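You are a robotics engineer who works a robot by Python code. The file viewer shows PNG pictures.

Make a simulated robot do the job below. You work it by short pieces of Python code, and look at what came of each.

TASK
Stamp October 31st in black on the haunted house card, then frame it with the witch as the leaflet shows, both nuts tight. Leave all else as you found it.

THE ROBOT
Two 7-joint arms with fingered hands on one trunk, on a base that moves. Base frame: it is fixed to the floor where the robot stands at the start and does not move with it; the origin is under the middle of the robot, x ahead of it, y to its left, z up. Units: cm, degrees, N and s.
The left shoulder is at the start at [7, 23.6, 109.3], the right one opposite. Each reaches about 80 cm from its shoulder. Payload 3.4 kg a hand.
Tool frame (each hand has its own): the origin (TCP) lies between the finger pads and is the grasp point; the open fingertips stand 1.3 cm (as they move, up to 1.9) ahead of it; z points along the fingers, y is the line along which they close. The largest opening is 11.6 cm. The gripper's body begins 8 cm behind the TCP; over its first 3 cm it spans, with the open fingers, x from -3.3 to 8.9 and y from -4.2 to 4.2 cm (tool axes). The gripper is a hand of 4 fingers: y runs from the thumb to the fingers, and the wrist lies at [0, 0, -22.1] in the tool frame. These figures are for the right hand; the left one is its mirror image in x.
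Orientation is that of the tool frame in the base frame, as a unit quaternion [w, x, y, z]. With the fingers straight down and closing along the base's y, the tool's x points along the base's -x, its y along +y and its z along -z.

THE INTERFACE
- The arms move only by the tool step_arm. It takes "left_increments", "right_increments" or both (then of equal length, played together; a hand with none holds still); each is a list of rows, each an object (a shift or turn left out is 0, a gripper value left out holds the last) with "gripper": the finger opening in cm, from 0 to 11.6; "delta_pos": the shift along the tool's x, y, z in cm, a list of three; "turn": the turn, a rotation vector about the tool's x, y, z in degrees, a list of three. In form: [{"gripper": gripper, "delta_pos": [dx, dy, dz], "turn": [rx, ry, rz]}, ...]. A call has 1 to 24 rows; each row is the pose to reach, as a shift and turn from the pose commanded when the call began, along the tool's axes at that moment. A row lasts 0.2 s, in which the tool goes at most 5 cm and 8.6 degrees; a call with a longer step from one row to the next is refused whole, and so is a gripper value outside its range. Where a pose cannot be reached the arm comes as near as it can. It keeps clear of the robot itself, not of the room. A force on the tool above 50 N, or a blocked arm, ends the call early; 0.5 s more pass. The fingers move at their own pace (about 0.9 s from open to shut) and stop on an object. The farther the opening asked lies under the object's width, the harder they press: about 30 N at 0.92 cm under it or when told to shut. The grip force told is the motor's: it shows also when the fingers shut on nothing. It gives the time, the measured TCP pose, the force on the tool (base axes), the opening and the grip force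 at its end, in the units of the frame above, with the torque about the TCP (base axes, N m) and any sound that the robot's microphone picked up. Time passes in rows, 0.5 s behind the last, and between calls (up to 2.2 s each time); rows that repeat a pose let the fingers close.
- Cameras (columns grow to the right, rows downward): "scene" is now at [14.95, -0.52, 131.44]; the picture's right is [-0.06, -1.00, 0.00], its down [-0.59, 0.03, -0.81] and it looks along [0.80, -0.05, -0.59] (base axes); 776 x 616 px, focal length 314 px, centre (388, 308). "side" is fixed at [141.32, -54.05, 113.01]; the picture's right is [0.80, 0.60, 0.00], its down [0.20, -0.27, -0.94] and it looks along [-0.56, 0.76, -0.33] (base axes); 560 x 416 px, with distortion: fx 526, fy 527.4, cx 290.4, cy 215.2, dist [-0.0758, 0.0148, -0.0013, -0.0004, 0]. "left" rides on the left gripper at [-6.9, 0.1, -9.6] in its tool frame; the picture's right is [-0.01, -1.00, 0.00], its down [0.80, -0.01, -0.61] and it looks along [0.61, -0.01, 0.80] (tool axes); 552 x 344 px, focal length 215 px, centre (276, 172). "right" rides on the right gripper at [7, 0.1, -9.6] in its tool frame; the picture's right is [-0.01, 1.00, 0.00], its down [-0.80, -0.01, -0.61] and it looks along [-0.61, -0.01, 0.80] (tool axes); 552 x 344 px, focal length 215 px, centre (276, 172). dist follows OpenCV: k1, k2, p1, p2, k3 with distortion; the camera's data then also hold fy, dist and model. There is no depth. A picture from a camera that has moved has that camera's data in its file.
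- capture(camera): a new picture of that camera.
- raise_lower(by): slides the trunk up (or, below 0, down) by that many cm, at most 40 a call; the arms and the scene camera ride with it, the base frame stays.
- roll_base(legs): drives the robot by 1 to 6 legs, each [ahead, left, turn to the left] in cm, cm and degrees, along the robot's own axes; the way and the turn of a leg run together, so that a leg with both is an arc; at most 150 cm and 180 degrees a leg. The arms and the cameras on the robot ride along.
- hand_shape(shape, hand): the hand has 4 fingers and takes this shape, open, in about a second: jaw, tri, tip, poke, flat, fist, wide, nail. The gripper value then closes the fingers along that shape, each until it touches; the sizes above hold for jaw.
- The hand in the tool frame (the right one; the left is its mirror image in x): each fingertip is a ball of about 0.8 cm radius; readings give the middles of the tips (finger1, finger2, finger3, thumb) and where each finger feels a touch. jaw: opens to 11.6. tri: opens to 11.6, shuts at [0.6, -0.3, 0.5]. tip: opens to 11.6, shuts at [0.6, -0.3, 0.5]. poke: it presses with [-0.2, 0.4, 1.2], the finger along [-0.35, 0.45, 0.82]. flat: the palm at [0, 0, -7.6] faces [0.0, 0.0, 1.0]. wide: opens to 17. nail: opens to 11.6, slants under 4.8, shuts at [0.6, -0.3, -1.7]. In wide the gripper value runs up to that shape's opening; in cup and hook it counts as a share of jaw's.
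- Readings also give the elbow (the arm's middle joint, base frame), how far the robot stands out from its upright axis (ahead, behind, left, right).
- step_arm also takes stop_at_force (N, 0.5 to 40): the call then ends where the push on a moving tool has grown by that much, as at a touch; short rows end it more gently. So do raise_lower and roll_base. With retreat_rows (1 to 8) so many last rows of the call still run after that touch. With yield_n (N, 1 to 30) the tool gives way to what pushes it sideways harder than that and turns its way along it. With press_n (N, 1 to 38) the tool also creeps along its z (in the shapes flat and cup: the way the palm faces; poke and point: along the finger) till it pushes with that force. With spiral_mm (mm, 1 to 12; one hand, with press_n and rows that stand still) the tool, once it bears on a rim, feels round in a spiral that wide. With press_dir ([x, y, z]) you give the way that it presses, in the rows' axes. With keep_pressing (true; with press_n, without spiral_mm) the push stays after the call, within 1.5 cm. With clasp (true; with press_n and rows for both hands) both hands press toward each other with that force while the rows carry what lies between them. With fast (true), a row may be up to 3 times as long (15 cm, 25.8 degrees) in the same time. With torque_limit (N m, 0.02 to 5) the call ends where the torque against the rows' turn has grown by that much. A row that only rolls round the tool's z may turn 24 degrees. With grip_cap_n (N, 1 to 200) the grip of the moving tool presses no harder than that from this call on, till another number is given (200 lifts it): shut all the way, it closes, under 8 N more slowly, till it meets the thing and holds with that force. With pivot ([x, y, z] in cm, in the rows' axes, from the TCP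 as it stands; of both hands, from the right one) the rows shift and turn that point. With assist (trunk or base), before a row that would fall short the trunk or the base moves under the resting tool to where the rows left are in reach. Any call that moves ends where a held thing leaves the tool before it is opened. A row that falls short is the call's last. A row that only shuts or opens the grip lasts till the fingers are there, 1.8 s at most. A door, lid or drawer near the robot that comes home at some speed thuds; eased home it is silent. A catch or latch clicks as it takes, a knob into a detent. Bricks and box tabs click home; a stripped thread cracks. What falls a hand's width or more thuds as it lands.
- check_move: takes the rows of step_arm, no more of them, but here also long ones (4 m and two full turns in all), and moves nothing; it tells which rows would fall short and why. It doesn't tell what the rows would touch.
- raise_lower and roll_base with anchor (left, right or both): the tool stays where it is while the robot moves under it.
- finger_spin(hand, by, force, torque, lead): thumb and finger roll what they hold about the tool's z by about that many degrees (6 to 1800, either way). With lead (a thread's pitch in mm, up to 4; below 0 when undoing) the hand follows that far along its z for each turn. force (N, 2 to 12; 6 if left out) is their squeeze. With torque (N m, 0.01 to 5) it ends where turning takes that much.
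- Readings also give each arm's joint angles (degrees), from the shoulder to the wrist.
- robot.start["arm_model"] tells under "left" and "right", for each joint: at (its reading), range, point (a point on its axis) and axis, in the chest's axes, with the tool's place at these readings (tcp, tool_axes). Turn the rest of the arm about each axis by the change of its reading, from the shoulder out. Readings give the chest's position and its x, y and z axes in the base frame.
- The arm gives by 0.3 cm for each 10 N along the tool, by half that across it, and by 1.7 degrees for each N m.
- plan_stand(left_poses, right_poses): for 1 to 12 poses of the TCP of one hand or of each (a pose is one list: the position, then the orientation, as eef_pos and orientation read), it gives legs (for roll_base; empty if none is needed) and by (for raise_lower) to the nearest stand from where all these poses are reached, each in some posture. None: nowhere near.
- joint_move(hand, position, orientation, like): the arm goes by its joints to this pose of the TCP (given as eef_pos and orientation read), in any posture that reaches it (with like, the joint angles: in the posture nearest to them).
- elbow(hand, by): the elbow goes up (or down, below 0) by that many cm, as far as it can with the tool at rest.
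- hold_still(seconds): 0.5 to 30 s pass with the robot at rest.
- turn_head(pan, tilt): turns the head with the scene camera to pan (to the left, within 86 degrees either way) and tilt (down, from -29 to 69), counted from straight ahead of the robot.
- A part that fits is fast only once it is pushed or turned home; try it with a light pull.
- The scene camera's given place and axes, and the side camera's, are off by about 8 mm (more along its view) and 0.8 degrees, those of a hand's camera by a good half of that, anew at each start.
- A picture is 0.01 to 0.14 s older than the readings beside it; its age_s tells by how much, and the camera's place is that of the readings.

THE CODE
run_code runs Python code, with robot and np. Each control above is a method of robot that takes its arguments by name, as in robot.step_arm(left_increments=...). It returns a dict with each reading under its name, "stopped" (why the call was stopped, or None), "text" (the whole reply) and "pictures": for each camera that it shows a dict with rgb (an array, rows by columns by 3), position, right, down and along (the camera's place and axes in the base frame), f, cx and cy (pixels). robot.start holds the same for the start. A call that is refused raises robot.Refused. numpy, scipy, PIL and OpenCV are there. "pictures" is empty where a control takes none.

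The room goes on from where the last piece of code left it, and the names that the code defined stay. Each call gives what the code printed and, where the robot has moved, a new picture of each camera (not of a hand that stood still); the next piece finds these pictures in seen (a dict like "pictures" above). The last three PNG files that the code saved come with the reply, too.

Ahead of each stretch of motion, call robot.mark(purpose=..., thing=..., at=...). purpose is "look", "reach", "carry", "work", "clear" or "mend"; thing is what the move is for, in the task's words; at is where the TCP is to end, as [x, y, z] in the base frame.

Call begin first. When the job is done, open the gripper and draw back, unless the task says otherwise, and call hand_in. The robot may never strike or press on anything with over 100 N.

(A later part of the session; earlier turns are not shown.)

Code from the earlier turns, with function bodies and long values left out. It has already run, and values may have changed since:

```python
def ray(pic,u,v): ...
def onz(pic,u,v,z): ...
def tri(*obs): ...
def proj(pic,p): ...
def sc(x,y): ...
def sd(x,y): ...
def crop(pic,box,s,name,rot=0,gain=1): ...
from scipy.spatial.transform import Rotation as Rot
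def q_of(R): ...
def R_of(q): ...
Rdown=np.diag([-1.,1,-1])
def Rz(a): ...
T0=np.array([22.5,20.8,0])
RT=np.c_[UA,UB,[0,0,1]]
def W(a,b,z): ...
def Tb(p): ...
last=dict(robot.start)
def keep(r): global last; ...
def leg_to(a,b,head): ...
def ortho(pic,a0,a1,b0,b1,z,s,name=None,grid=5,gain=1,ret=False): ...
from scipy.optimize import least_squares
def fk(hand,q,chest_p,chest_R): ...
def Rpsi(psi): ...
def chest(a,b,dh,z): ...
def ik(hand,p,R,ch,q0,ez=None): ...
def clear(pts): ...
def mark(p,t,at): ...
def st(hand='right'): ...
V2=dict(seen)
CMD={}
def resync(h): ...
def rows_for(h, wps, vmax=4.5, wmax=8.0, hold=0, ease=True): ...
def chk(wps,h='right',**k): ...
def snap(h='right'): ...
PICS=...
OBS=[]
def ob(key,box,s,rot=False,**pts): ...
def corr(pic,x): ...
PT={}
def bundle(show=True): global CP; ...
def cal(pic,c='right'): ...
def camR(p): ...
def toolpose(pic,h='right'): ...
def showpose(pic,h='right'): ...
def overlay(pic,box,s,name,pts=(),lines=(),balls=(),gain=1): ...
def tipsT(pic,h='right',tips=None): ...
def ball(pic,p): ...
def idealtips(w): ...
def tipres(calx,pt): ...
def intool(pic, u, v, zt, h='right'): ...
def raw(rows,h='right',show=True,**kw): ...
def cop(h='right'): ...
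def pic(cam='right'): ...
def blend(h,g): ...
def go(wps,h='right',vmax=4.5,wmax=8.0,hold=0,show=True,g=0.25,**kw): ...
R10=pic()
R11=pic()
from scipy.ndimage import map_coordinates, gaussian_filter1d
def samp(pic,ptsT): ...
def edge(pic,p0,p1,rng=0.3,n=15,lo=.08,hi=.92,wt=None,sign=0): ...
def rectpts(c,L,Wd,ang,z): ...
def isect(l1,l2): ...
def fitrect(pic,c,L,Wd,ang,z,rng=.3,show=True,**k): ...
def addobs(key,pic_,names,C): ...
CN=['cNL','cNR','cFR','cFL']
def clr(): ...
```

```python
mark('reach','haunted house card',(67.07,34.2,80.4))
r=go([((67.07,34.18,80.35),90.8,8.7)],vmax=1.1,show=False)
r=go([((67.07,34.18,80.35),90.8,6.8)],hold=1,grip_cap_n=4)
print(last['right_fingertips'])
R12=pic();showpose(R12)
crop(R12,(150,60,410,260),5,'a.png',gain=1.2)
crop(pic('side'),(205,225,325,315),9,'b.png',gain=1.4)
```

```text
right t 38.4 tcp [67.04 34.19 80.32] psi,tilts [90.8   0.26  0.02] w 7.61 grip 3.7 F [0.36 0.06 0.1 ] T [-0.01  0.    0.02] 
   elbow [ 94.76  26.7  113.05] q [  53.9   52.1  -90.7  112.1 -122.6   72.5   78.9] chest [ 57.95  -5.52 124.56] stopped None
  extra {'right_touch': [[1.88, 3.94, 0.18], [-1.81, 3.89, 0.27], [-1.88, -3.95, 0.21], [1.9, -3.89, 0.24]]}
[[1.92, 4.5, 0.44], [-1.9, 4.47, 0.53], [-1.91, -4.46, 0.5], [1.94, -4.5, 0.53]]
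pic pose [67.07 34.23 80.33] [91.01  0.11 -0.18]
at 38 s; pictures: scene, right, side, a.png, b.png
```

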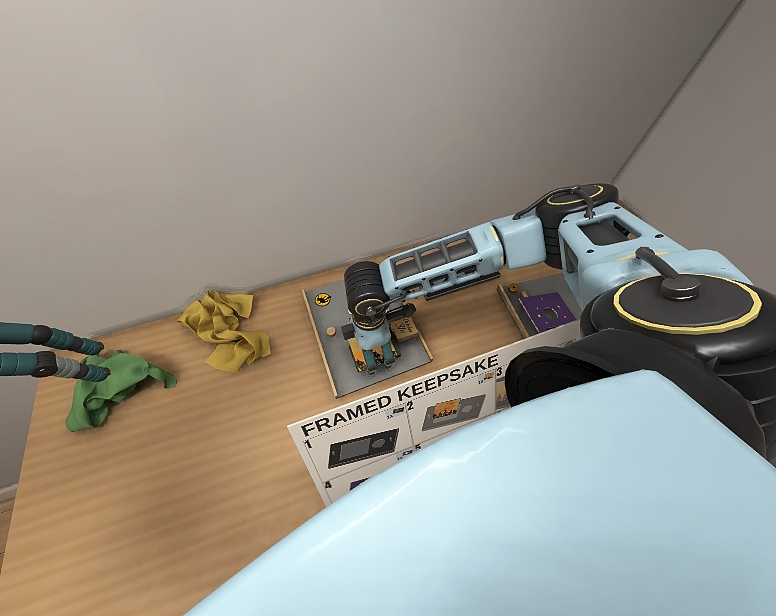

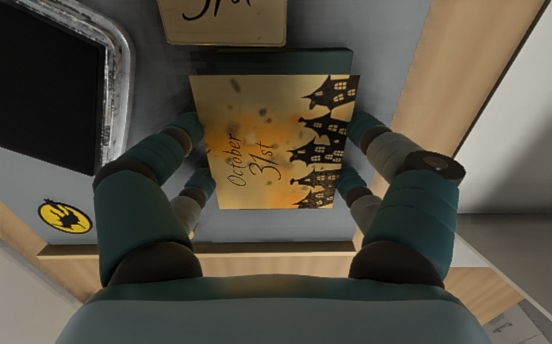

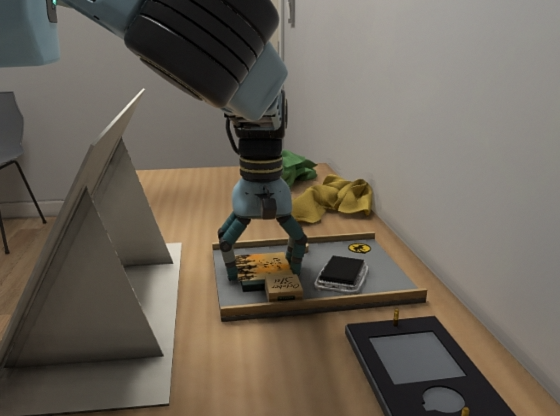

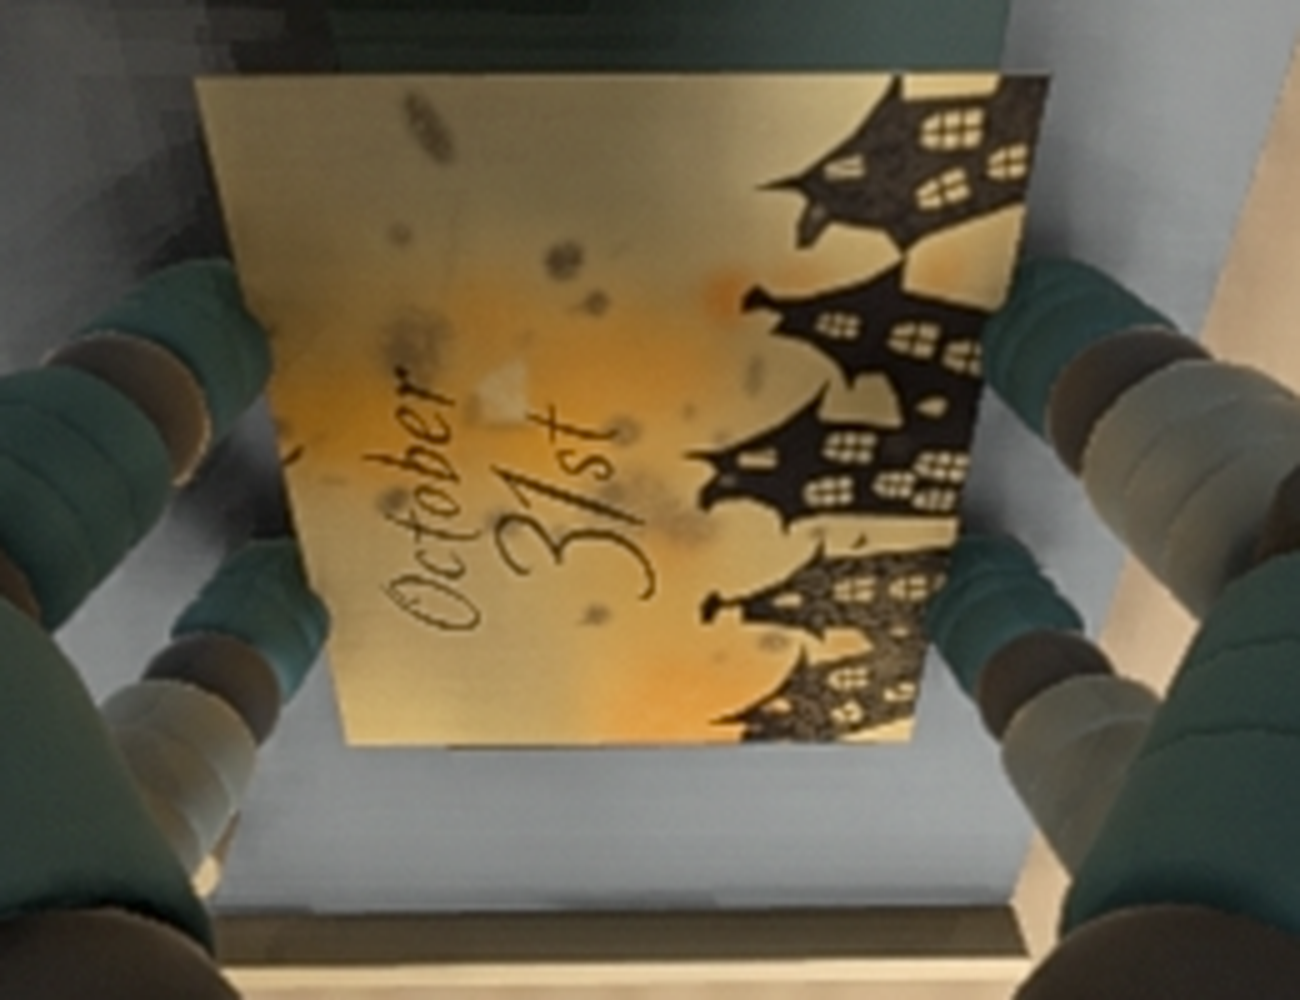

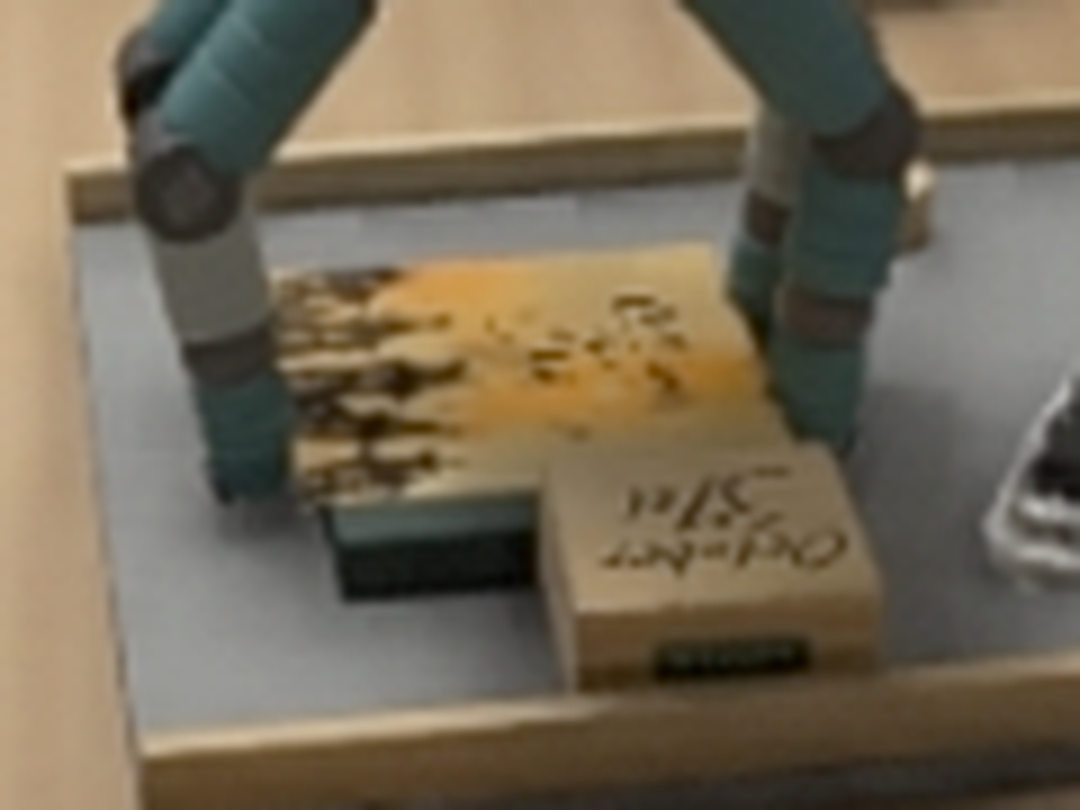

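```python
def toolpic(pic_,h='right',psi=90):
    # the calibrated picture re-expressed as if the TCP stood at table (0,0,0) with exact yaw psi
    p,Rt=toolpose(pic_,h);c=cal(pic_,h);M=Rpsi(psi)@Rt.T;q=dict(c)
    q['position']=T0+M@(c['position']-p)
    for k in('right','down','along'): q[k]=M@c[k]
    return q
for z in (-0.6,-0.2): fitrect(toolpic(R12),(0,0),8.8,7.9,0,z,rng=.45)
mark('carry','card to the square pocket',(91.7,48.15,83))
r=go([((67.07,34.18,84.6),90.8,None,1.5),((91.7,48.15,84.6),89.8,None,3.5)])
print(clr());R13=pic();showpose(R13)
for z in (-0.6,-0.2): fitrect(toolpic(R13),(0,0),8.8,7.9,0,z,rng=.45)
crop(R13,(130,20,430,240),4.5,'a.png',gain=1.4)
```

```text
centre [-0.03  0.03 -0.6 ] size 9.08 x 8.09 angles [-1.17 -0.57 -0.3  -0.19] mean -0.56 inl [5, 14, 12, 12]
centre [ 0.22  0.03 -0.2 ] size 8.76 x 7.78 angles [ 0.44 -0.55 -0.37 -0.39] mean -0.22 inl [4, 13, 10, 12]
right t 41.2 tcp [91.44 48.02 84.39] psi,tilts [89.93 -0.21  0.08] w 7.47 grip 4.1 F [ 0.2  -0.36  0.5 ] T [-0.03  0.    0.01] 
   elbow [101.51  21.67 119.24] q [ 56.1  73.5 -80.2  85.5 -98.   66.2  27.3] chest [ 57.98  -5.65 124.47] stopped None
  extra {'right_touch': [[1.93, 3.93, 0.1], [-1.91, 3.82, 0.12], [-1.89, -3.92, 0.0], [1.91, -3.94, 0.1]]}
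15.7
pic pose [91.47 48.04 84.26] [90.12 -0.34  0.3 ]
centre [-0.14  0.03 -0.6 ] size 9.22 x 8.22 angles [-0.13 -0.4  -1.11  0.36] mean -0.32 inl [10, 13, 9, 12]
centre [ 0.13  0.01 -0.2 ] size 8.88 x 7.89 angles [-0.11 -0.33 -0.48  0.4 ] mean -0.13 inl [10, 13, 7, 11]
at 41 s; pictures: scene, right, side, a.png
```

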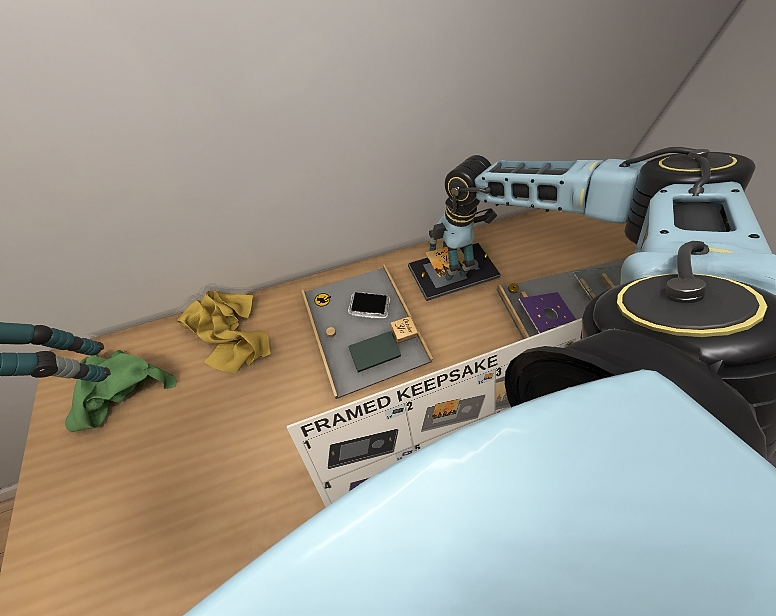

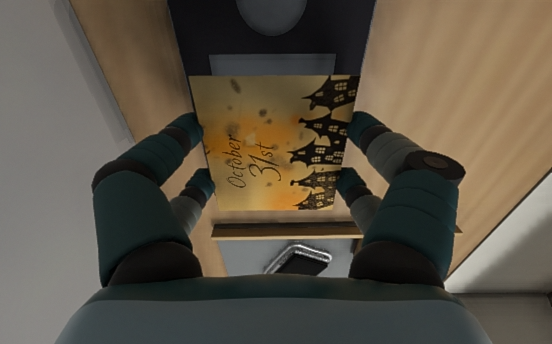

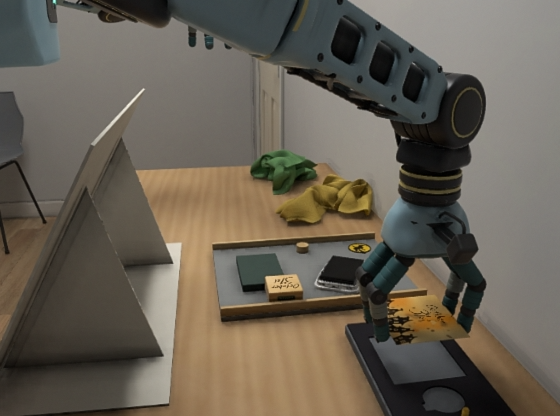

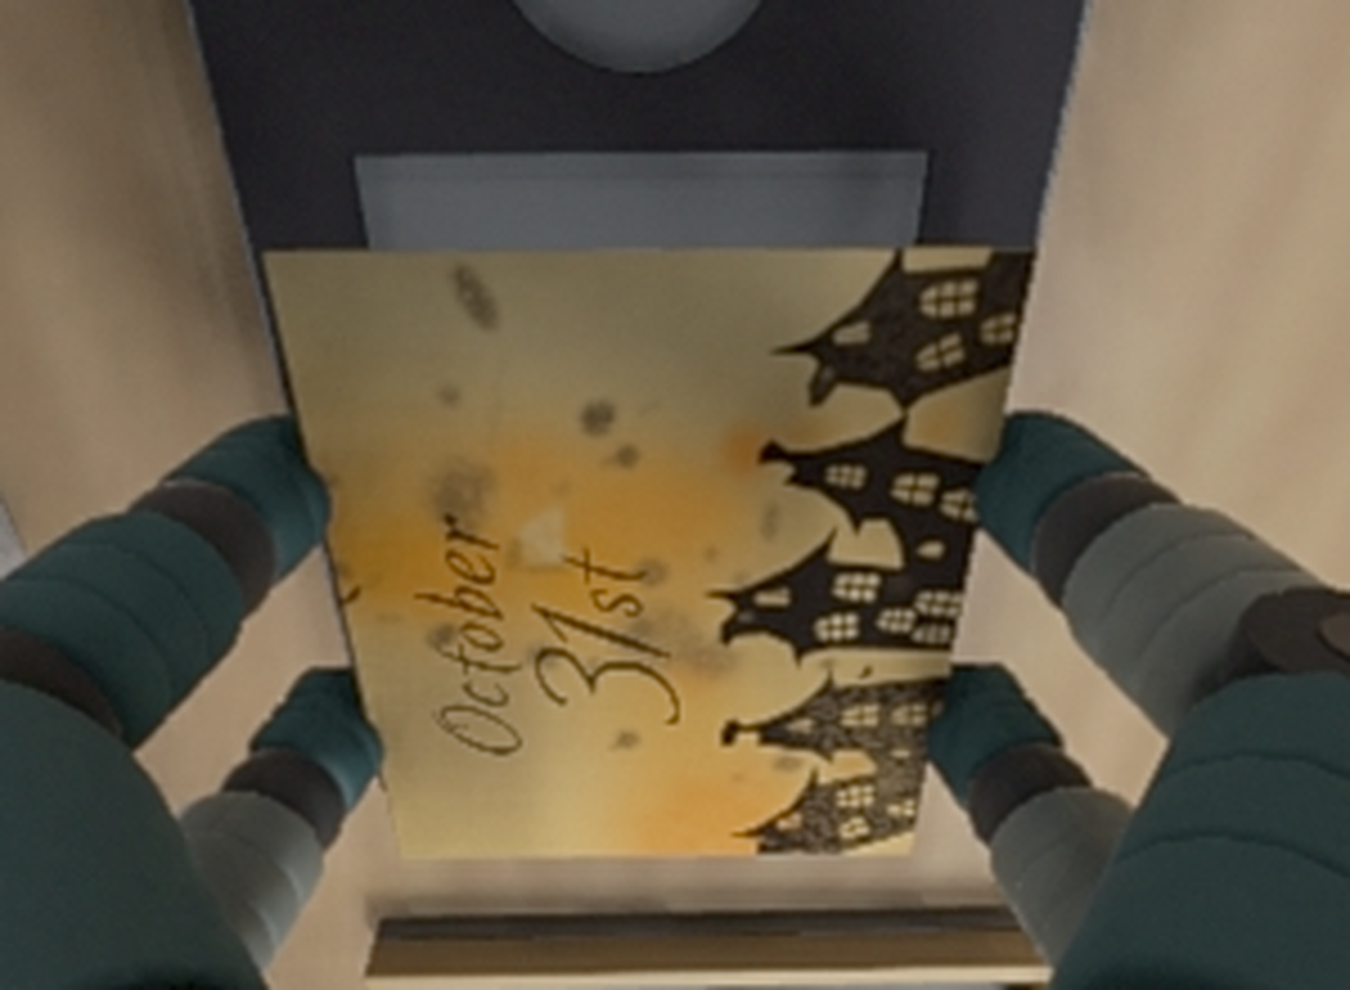

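```python
PICS['R13']=(R13,'right')
for key in ('R1','R2','D','S2'):
    print(key,Tb(CP[key]['position']),end=' ');C=fitrect(CP[key],(91.68,48.17),8.8,8.0,-0.4,79.27,rng=.5);addobs(key,CP[key],['kNL','kNR','kFR','kFL'],C)
p_=cal(R13);C=rectpts((91.68,48.17),8.8,8.0,-0.4,79.27)
eR=edge(p_,C[1],C[2],.5);eN=edge(p_,C[0],C[1],.5,lo=.87,hi=.97);eF=edge(p_,C[2],C[3],.5,lo=.03,hi=.13)
print(eR,eN,eF);print(isect(eR,eN),isect(eR,eF))
crop(R13,(195,35,355,95),9,'a.png',gain=2)
crop(V2['side'],(335,300,500,416),8,'b.png',gain=2)
```

```text
R1 [ 83.43   4.79 124.98] centre [91.69 48.1  79.27] size 8.96 x 7.75 angles [-0.48  0.08  0.87  0.82] mean 0.32 inl [15, 10, 12, 9]
R2 [ 63.33  34.67 124.86] centre [91.68 48.16 79.27] size 8.83 x 8.03 angles [-0.1  -0.31  0.02 -0.17] mean -0.14 inl [15, 14, 13, 9]
D [137.5   26.4  113.05] centre [91.76 48.12 79.27] size 8.62 x 7.90 angles [-0.01  0.04 -0.06  0.32] mean 0.07 inl [15, 15, 15, 15]
S2 [ 59.59   6.71 142.89] centre [91.73 48.15 79.27] size 8.84 x 7.94 angles [-0.05 -0.26 -0.03 -0.38] mean -0.18 inl [13, 15, 13, 13]
(array([96.17, 44.14, 79.27]), array([96.19, 52.14, 79.27]), 15) (array([87.25, 44.14, 79.27]), array([96.05, 44.21, 79.27]), 14) (array([96.11, 52.23, 79.27]), array([87.31, 52.09, 79.27]), 15)
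[96.17 44.21 79.27] [96.19 52.23 79.27]
at 41 s; pictures: a.png, b.png
```

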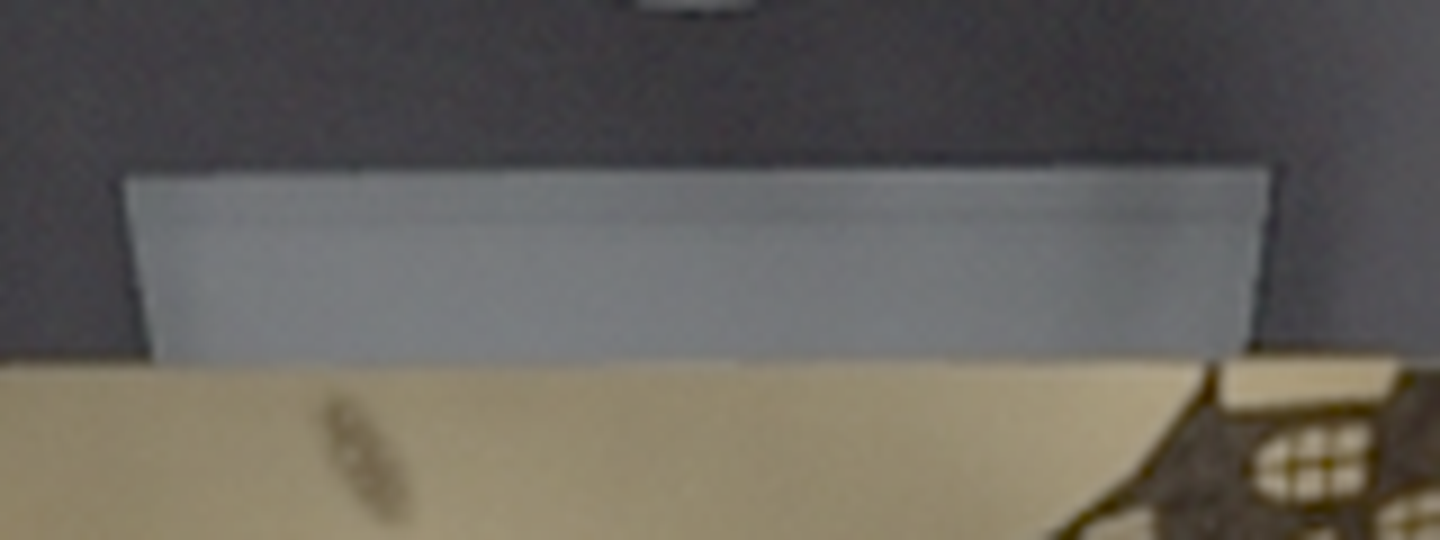

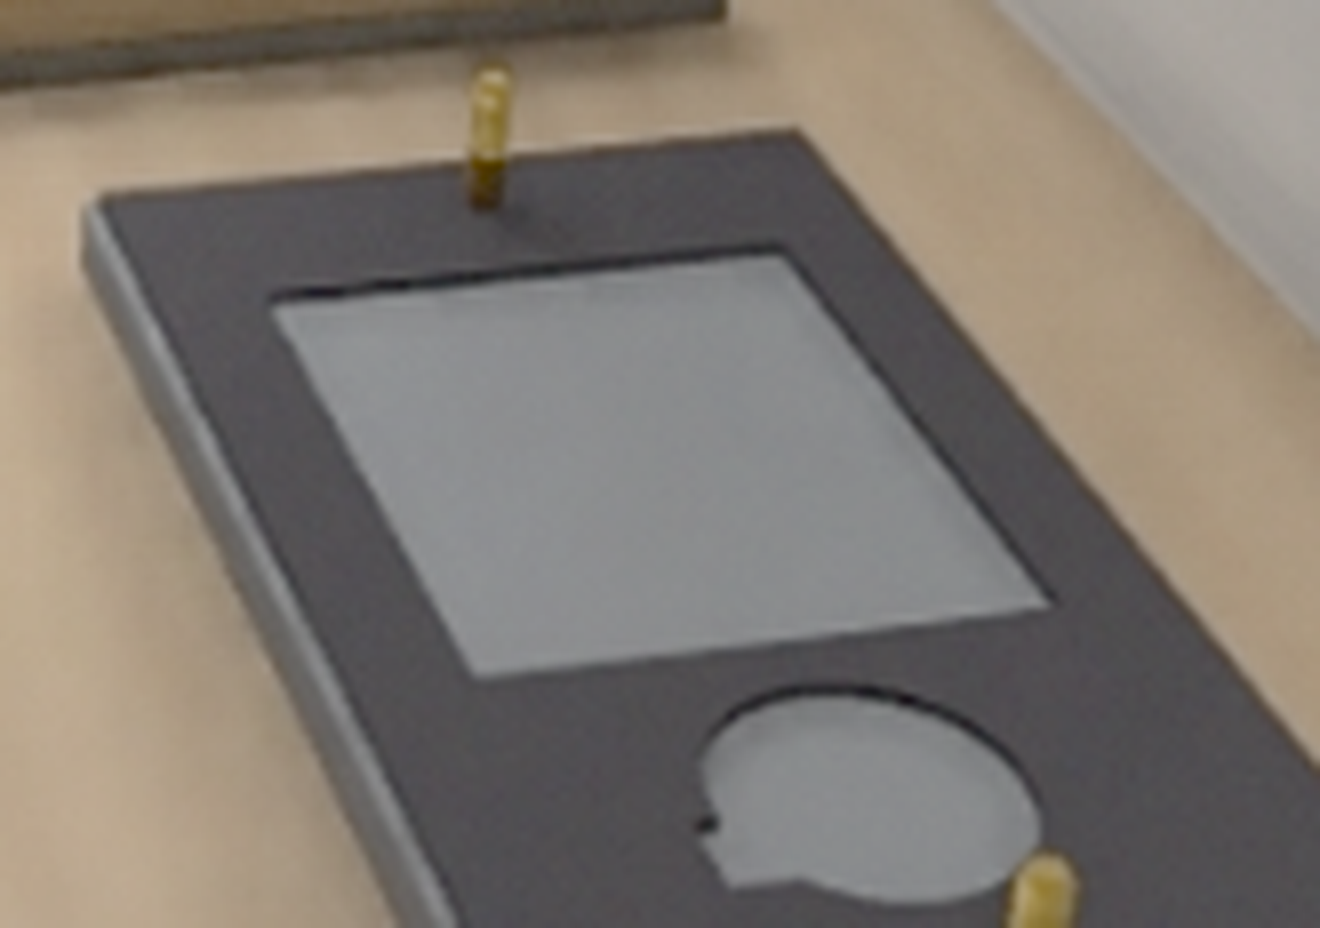

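```python
def cm(h='right'): return Tb(CMD[h][0])
def psi(h='right'): return Rot.from_matrix(RT.T@CMD[h][1]@(Rz(90)@Rdown).T).as_euler('ZYX',degrees=True)[0]
c=cm();print(c,psi())
r=go([((c[0],c[1]+0.15,81.2),psi(),None)],vmax=1.2,g=0)
R14=pic();showpose(R14)
def cardcheck(Rp):
    for z in (-0.3,0.0): Cc=fitrect(toolpic(Rp),(0.15,0),8.8,7.9,0,z,rng=.35)
cardcheck(R14)
crop(R14,(160,35,400,135),6,'a.png',gain=1.8)
```

```text
[91.63 48.12 84.55] 89.83230771909082
right t 42.4 tcp [91.56 48.23 81.26] psi,tilts [89.93 -0.26 -0.02] w 7.46 grip 4.0 F [ 0.55 -0.44 -1.  ] T [ 0.02  0.03 -0.04] 
   elbow [100.62  22.79 118.17] q [ 54.4  69.8 -82.7  80.  -98.1  61.7  25.9] chest [ 58.    -5.46 124.74] stopped None
  extra {'right_touch': [[1.92, 3.85, 0.07], [-1.9, 3.86, -0.07], [-1.87, -4.0, 0.03], [1.92, -3.86, -0.01]]}
pic pose [91.54 48.27 81.13] [90.04 -0.32  0.12]
centre [ 0.03  0.03 -0.3 ] size 9.04 x 7.99 angles [-0.73 -0.34 -0.66 -0.35] mean -0.52 inl [6, 10, 12, 10]
centre [0.24 0.03 0.  ] size 8.77 x 7.77 angles [-0.05 -0.28 -0.66  0.12] mean -0.22 inl [8, 14, 13, 14]
at 42 s; pictures: scene, right, side, a.png
```

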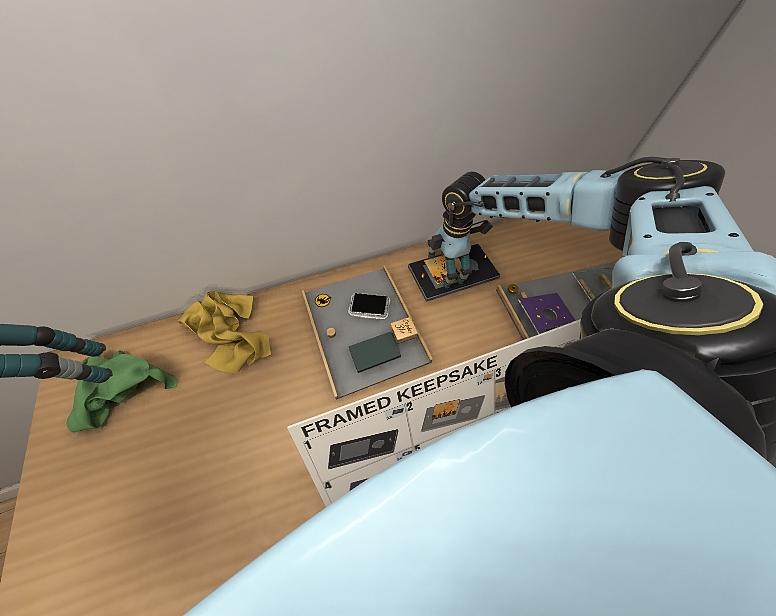

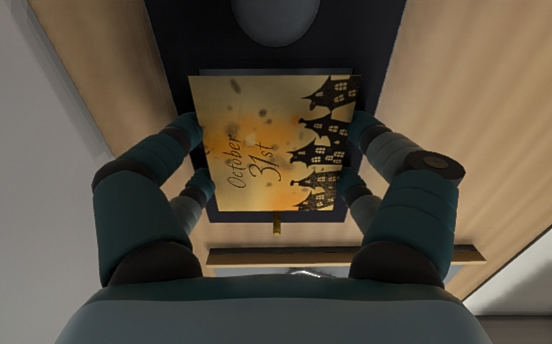

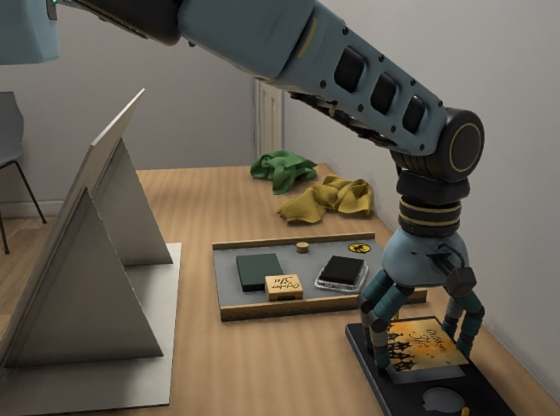

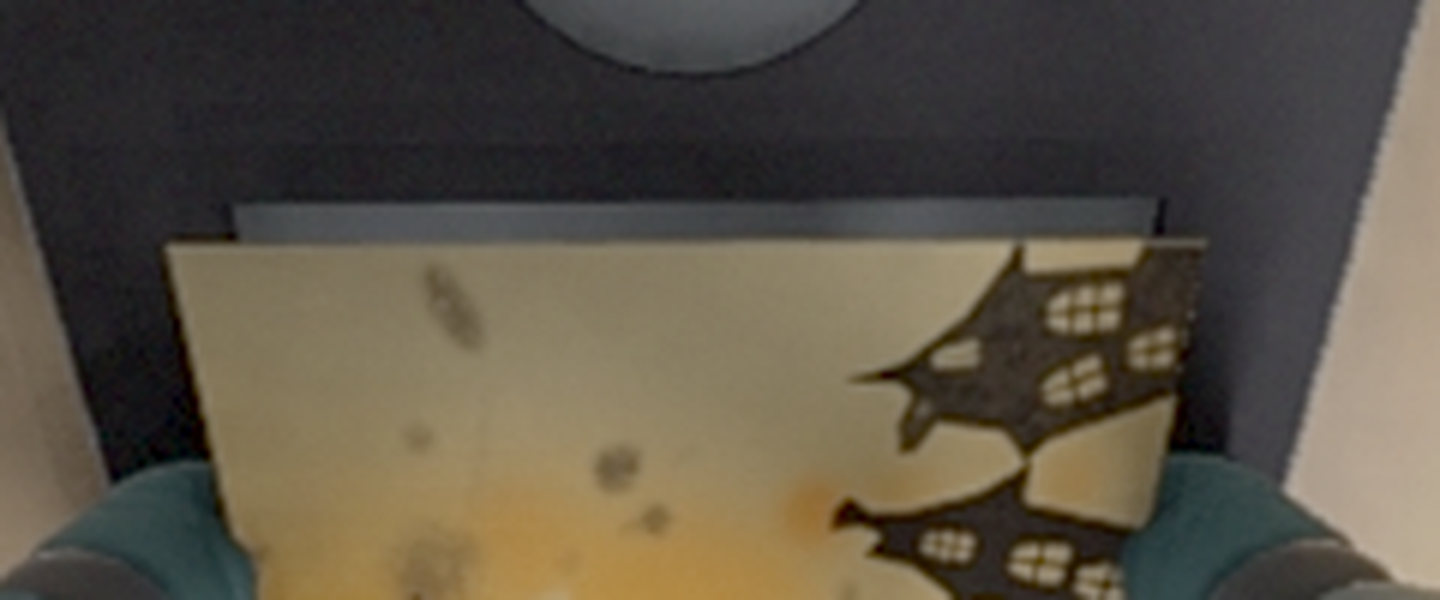

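```python
PICS['R14']=(R14,'right')
def loc(tp,box,s,xy,z): return Tb(onz(tp,box[0]+xy[0]/s,box[1]+xy[1]/s,z))
tp=toolpic(R14)
for dz in (-1.85,-1.95):
    print('pocket',loc(tp,(160,35),6,(233,205),dz),loc(tp,(160,35),6,(1159,197),dz))
print('card',loc(tp,(160,35),6,(165,242),-0.03),loc(tp,(160,35),6,(1207,239),-0.03))
tp=toolpic(R13)
print('pocket13',loc(tp,(195,35),9,(124,177),-5.0),loc(tp,(195,35),9,(1272,165),-5.0))
```

```text
pocket [ 4.54  3.91 -1.85] [ 4.52 -4.07 -1.85]
pocket [ 4.52  3.94 -1.95] [ 4.5  -4.11 -1.95]
card [ 4.66  3.88 -0.03] [ 4.59 -3.89 -0.03]
pocket13 [ 4.74  4.13 -5.  ] [ 4.72 -3.89 -5.  ]
at 42 s; pictures: none, as the robot has not moved
```

```python
c=cm()
r=go([((c[0]-0.22,c[1]-0.08,80.9),psi(),None),((c[0]-0.22,c[1]-0.08,80.6),psi(),None)],vmax=.25,g=0,stop_at_force=1.5)
R15=pic();showpose(R15)
crop(R15,(160,35,400,135),6,'a.png',gain=1.8)
```

```text
right t 43.6 tcp [91.42 48.17 81.03] psi,tilts [89.82 -0.15 -0.06] w 7.46 grip 4.6 F [-0.05 -1.41  0.2 ] T [-0.06 -0.02  0.01] 
   elbow [100.58  22.72 117.64] q [ 54.2  69.2 -82.7  79.7 -98.3  61.7  26.1] chest [ 58.02  -5.46 124.74] stopped stopped in row 3 (right hand): the force on the tool changed by as much as was asked; the commanded pose now lies on the row's line, as far along as the tool got
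  extra {'right_touch': [[1.85, 3.99, 0.19], [-1.88, 3.86, 0.03], [-1.83, -4.02, -0.03], [1.91, -3.92, 0.01]], 'stopped in row 3 (right hand)': "the force on the tool changed by as much as was asked; the commanded pose now lies on the row's line, as far along as the tool got"}
pic pose [91.32 48.24 80.77] [90.14 -0.21  0.03]
at 44 s; pictures: scene, side, a.png
```

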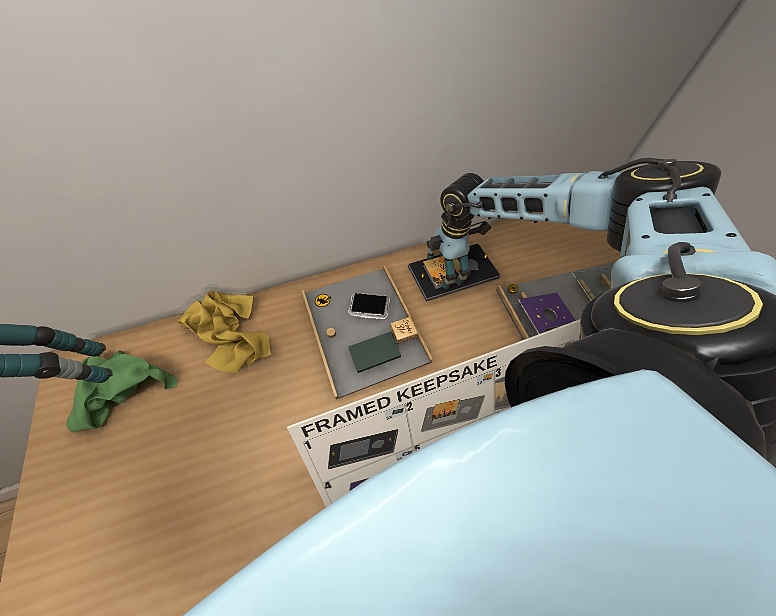

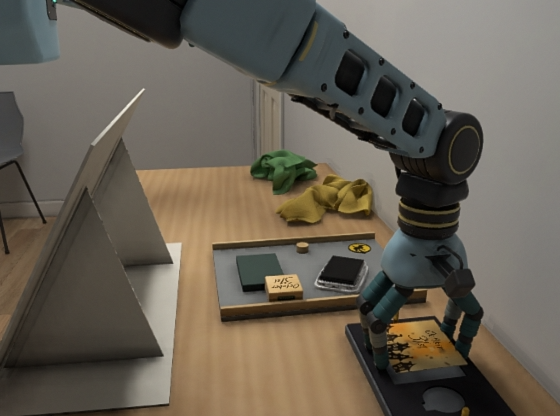

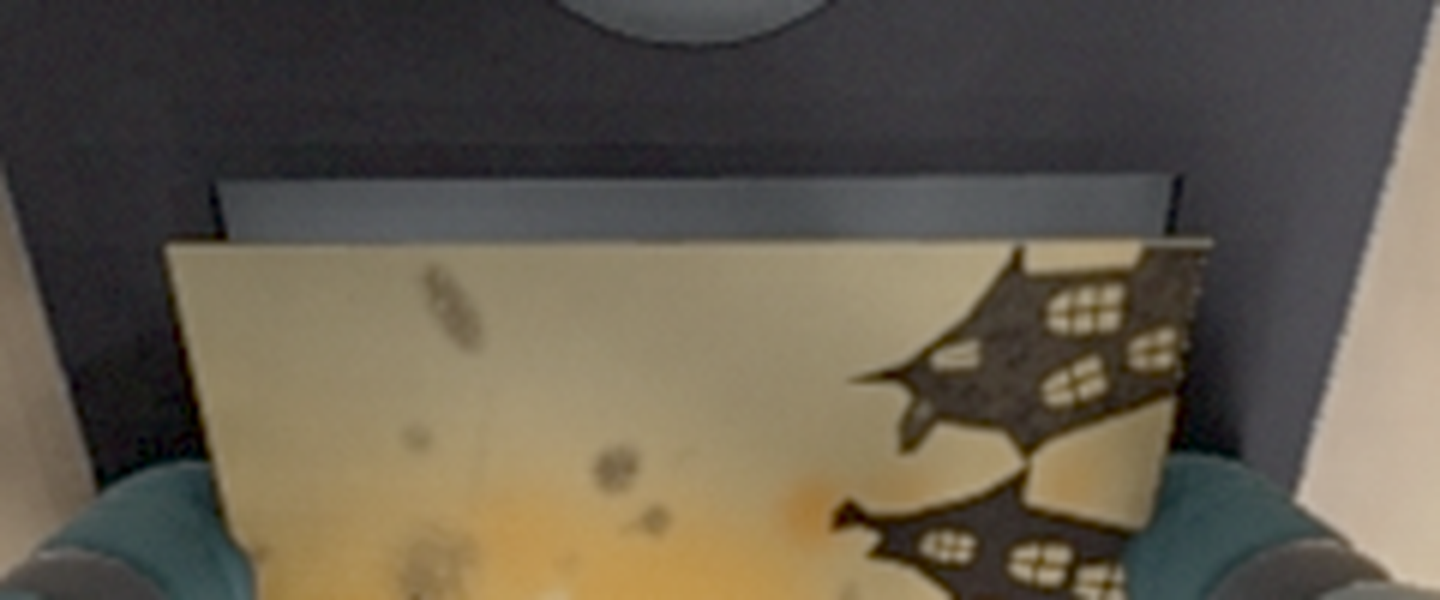

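```python
PICS['R15']=(R15,'right');tp=toolpic(R15)
for dz in (-1.55,-1.65):
    print('pocket rim',loc(tp,(160,35),6,(211,181),dz),loc(tp,(160,35),6,(1184,173),dz))
print('card',loc(tp,(160,35),6,(165,242),-0.03),loc(tp,(160,35),6,(1212,239),-0.03))
```

```text
pocket rim [ 4.79  3.95 -1.55] [ 4.76 -4.15 -1.55]
pocket rim [ 4.77  3.99 -1.65] [ 4.74 -4.18 -1.65]
card [ 4.66  3.88 -0.03] [ 4.59 -3.93 -0.03]
at 44 s; pictures: none, as the robot has not moved
```

```python
r=raw([dict(delta_pos=[0,0.11,-0.03],turn=[0,0,-0.3])]*2)
R16=pic();showpose(R16);tp=toolpic(R16)
C=rectpts((0.25,-0.05),9.05,8.12,0,-1.6);e=edge(tp,C[1],C[2],.2);print(e)
crop(R16,(160,35,400,135),6,'a.png',gain=1.8)
```

```text
right t 44.6 tcp [91.5  48.18 81.1 ] psi,tilts [89.82 -0.11  0.04] w 7.47 grip 3.9 F [ 0.47 -0.65  0.8 ] T [-0.01 -0.01 -0.06] 
   elbow [100.46  22.73 118.23] q [ 54.1  69.5 -82.7  80.  -98.3  61.6  26.2] chest [ 58.    -5.46 124.74] stopped None
  extra {'right_touch': [[1.87, 3.93, 0.11], [-1.88, 3.87, -0.02], [-1.92, -4.02, 0.01], [1.82, -3.93, -0.05]]}
pic pose [91.38 48.06 80.91] [90.12 -0.28  0.05]
(array([ 4.7 , -4.11, -1.6 ]), array([ 4.73,  4.01, -1.6 ]), 15)
at 45 s; pictures: scene, side, a.png
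```

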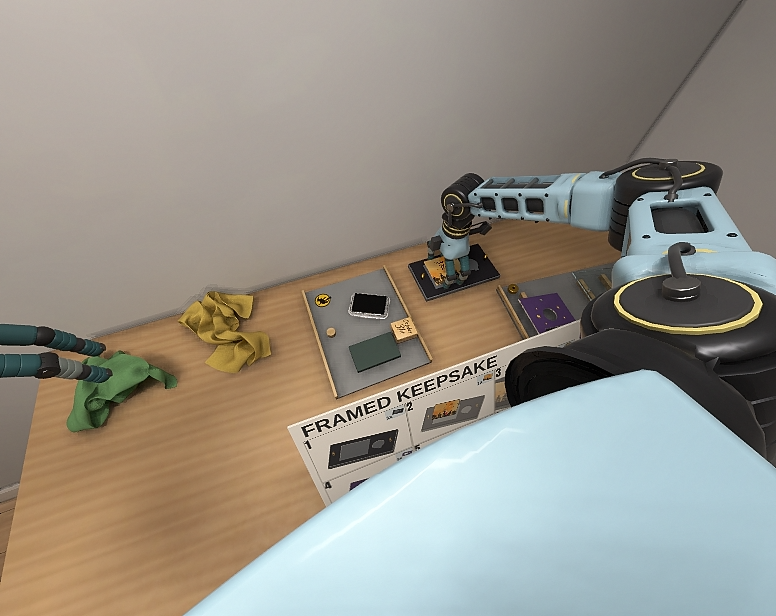

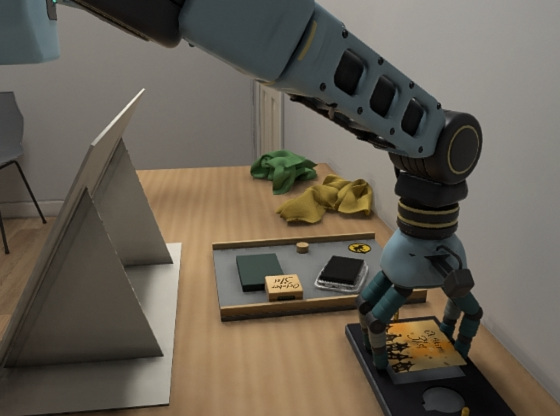

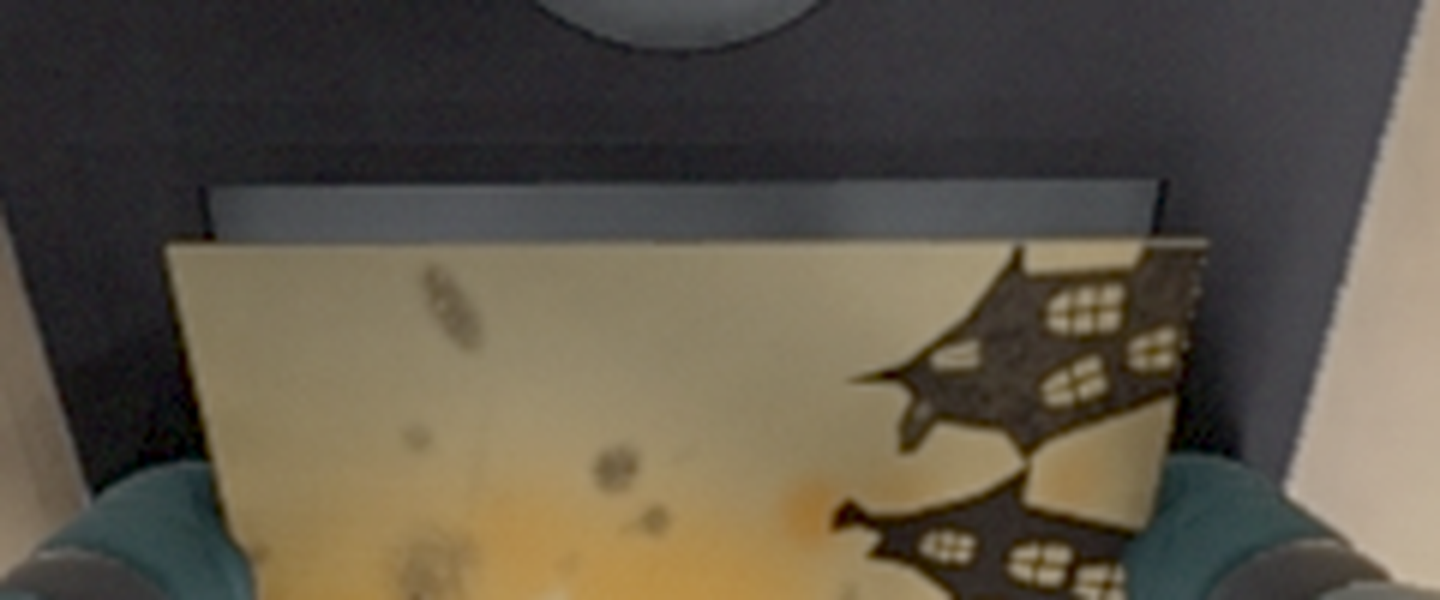

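```python
mark('clear','haunted house card',(91.45,48.1,81.1))
r=raw([dict(gripper=8.9)])
R17=pic();showpose(R17)
crop(R17,(160,35,400,245),5,'a.png',gain=1.6)
crop(pic('side'),(335,300,500,416),8,'b.png',gain=1.6)
```

```text
right t 45.6 tcp [91.5  48.19 81.1 ] psi,tilts [89.82 -0.11  0.04] w 9.07 grip 0.0 F [ 1.05 -0.25  0.6 ] T [-0.01 -0.01  0.01] 
   elbow [100.46  22.73 118.23] q [ 54.2  69.5 -82.7  80.  -98.3  61.6  26.2] chest [ 58.    -5.46 124.74] stopped None
  extra {'right_mean force': [-0.12, 0.08, 0.03]}
pic pose [91.38 48.06 80.91] [90.12 -0.28  0.06]
at 46 s; pictures: scene, right, side, a.png, b.png
```

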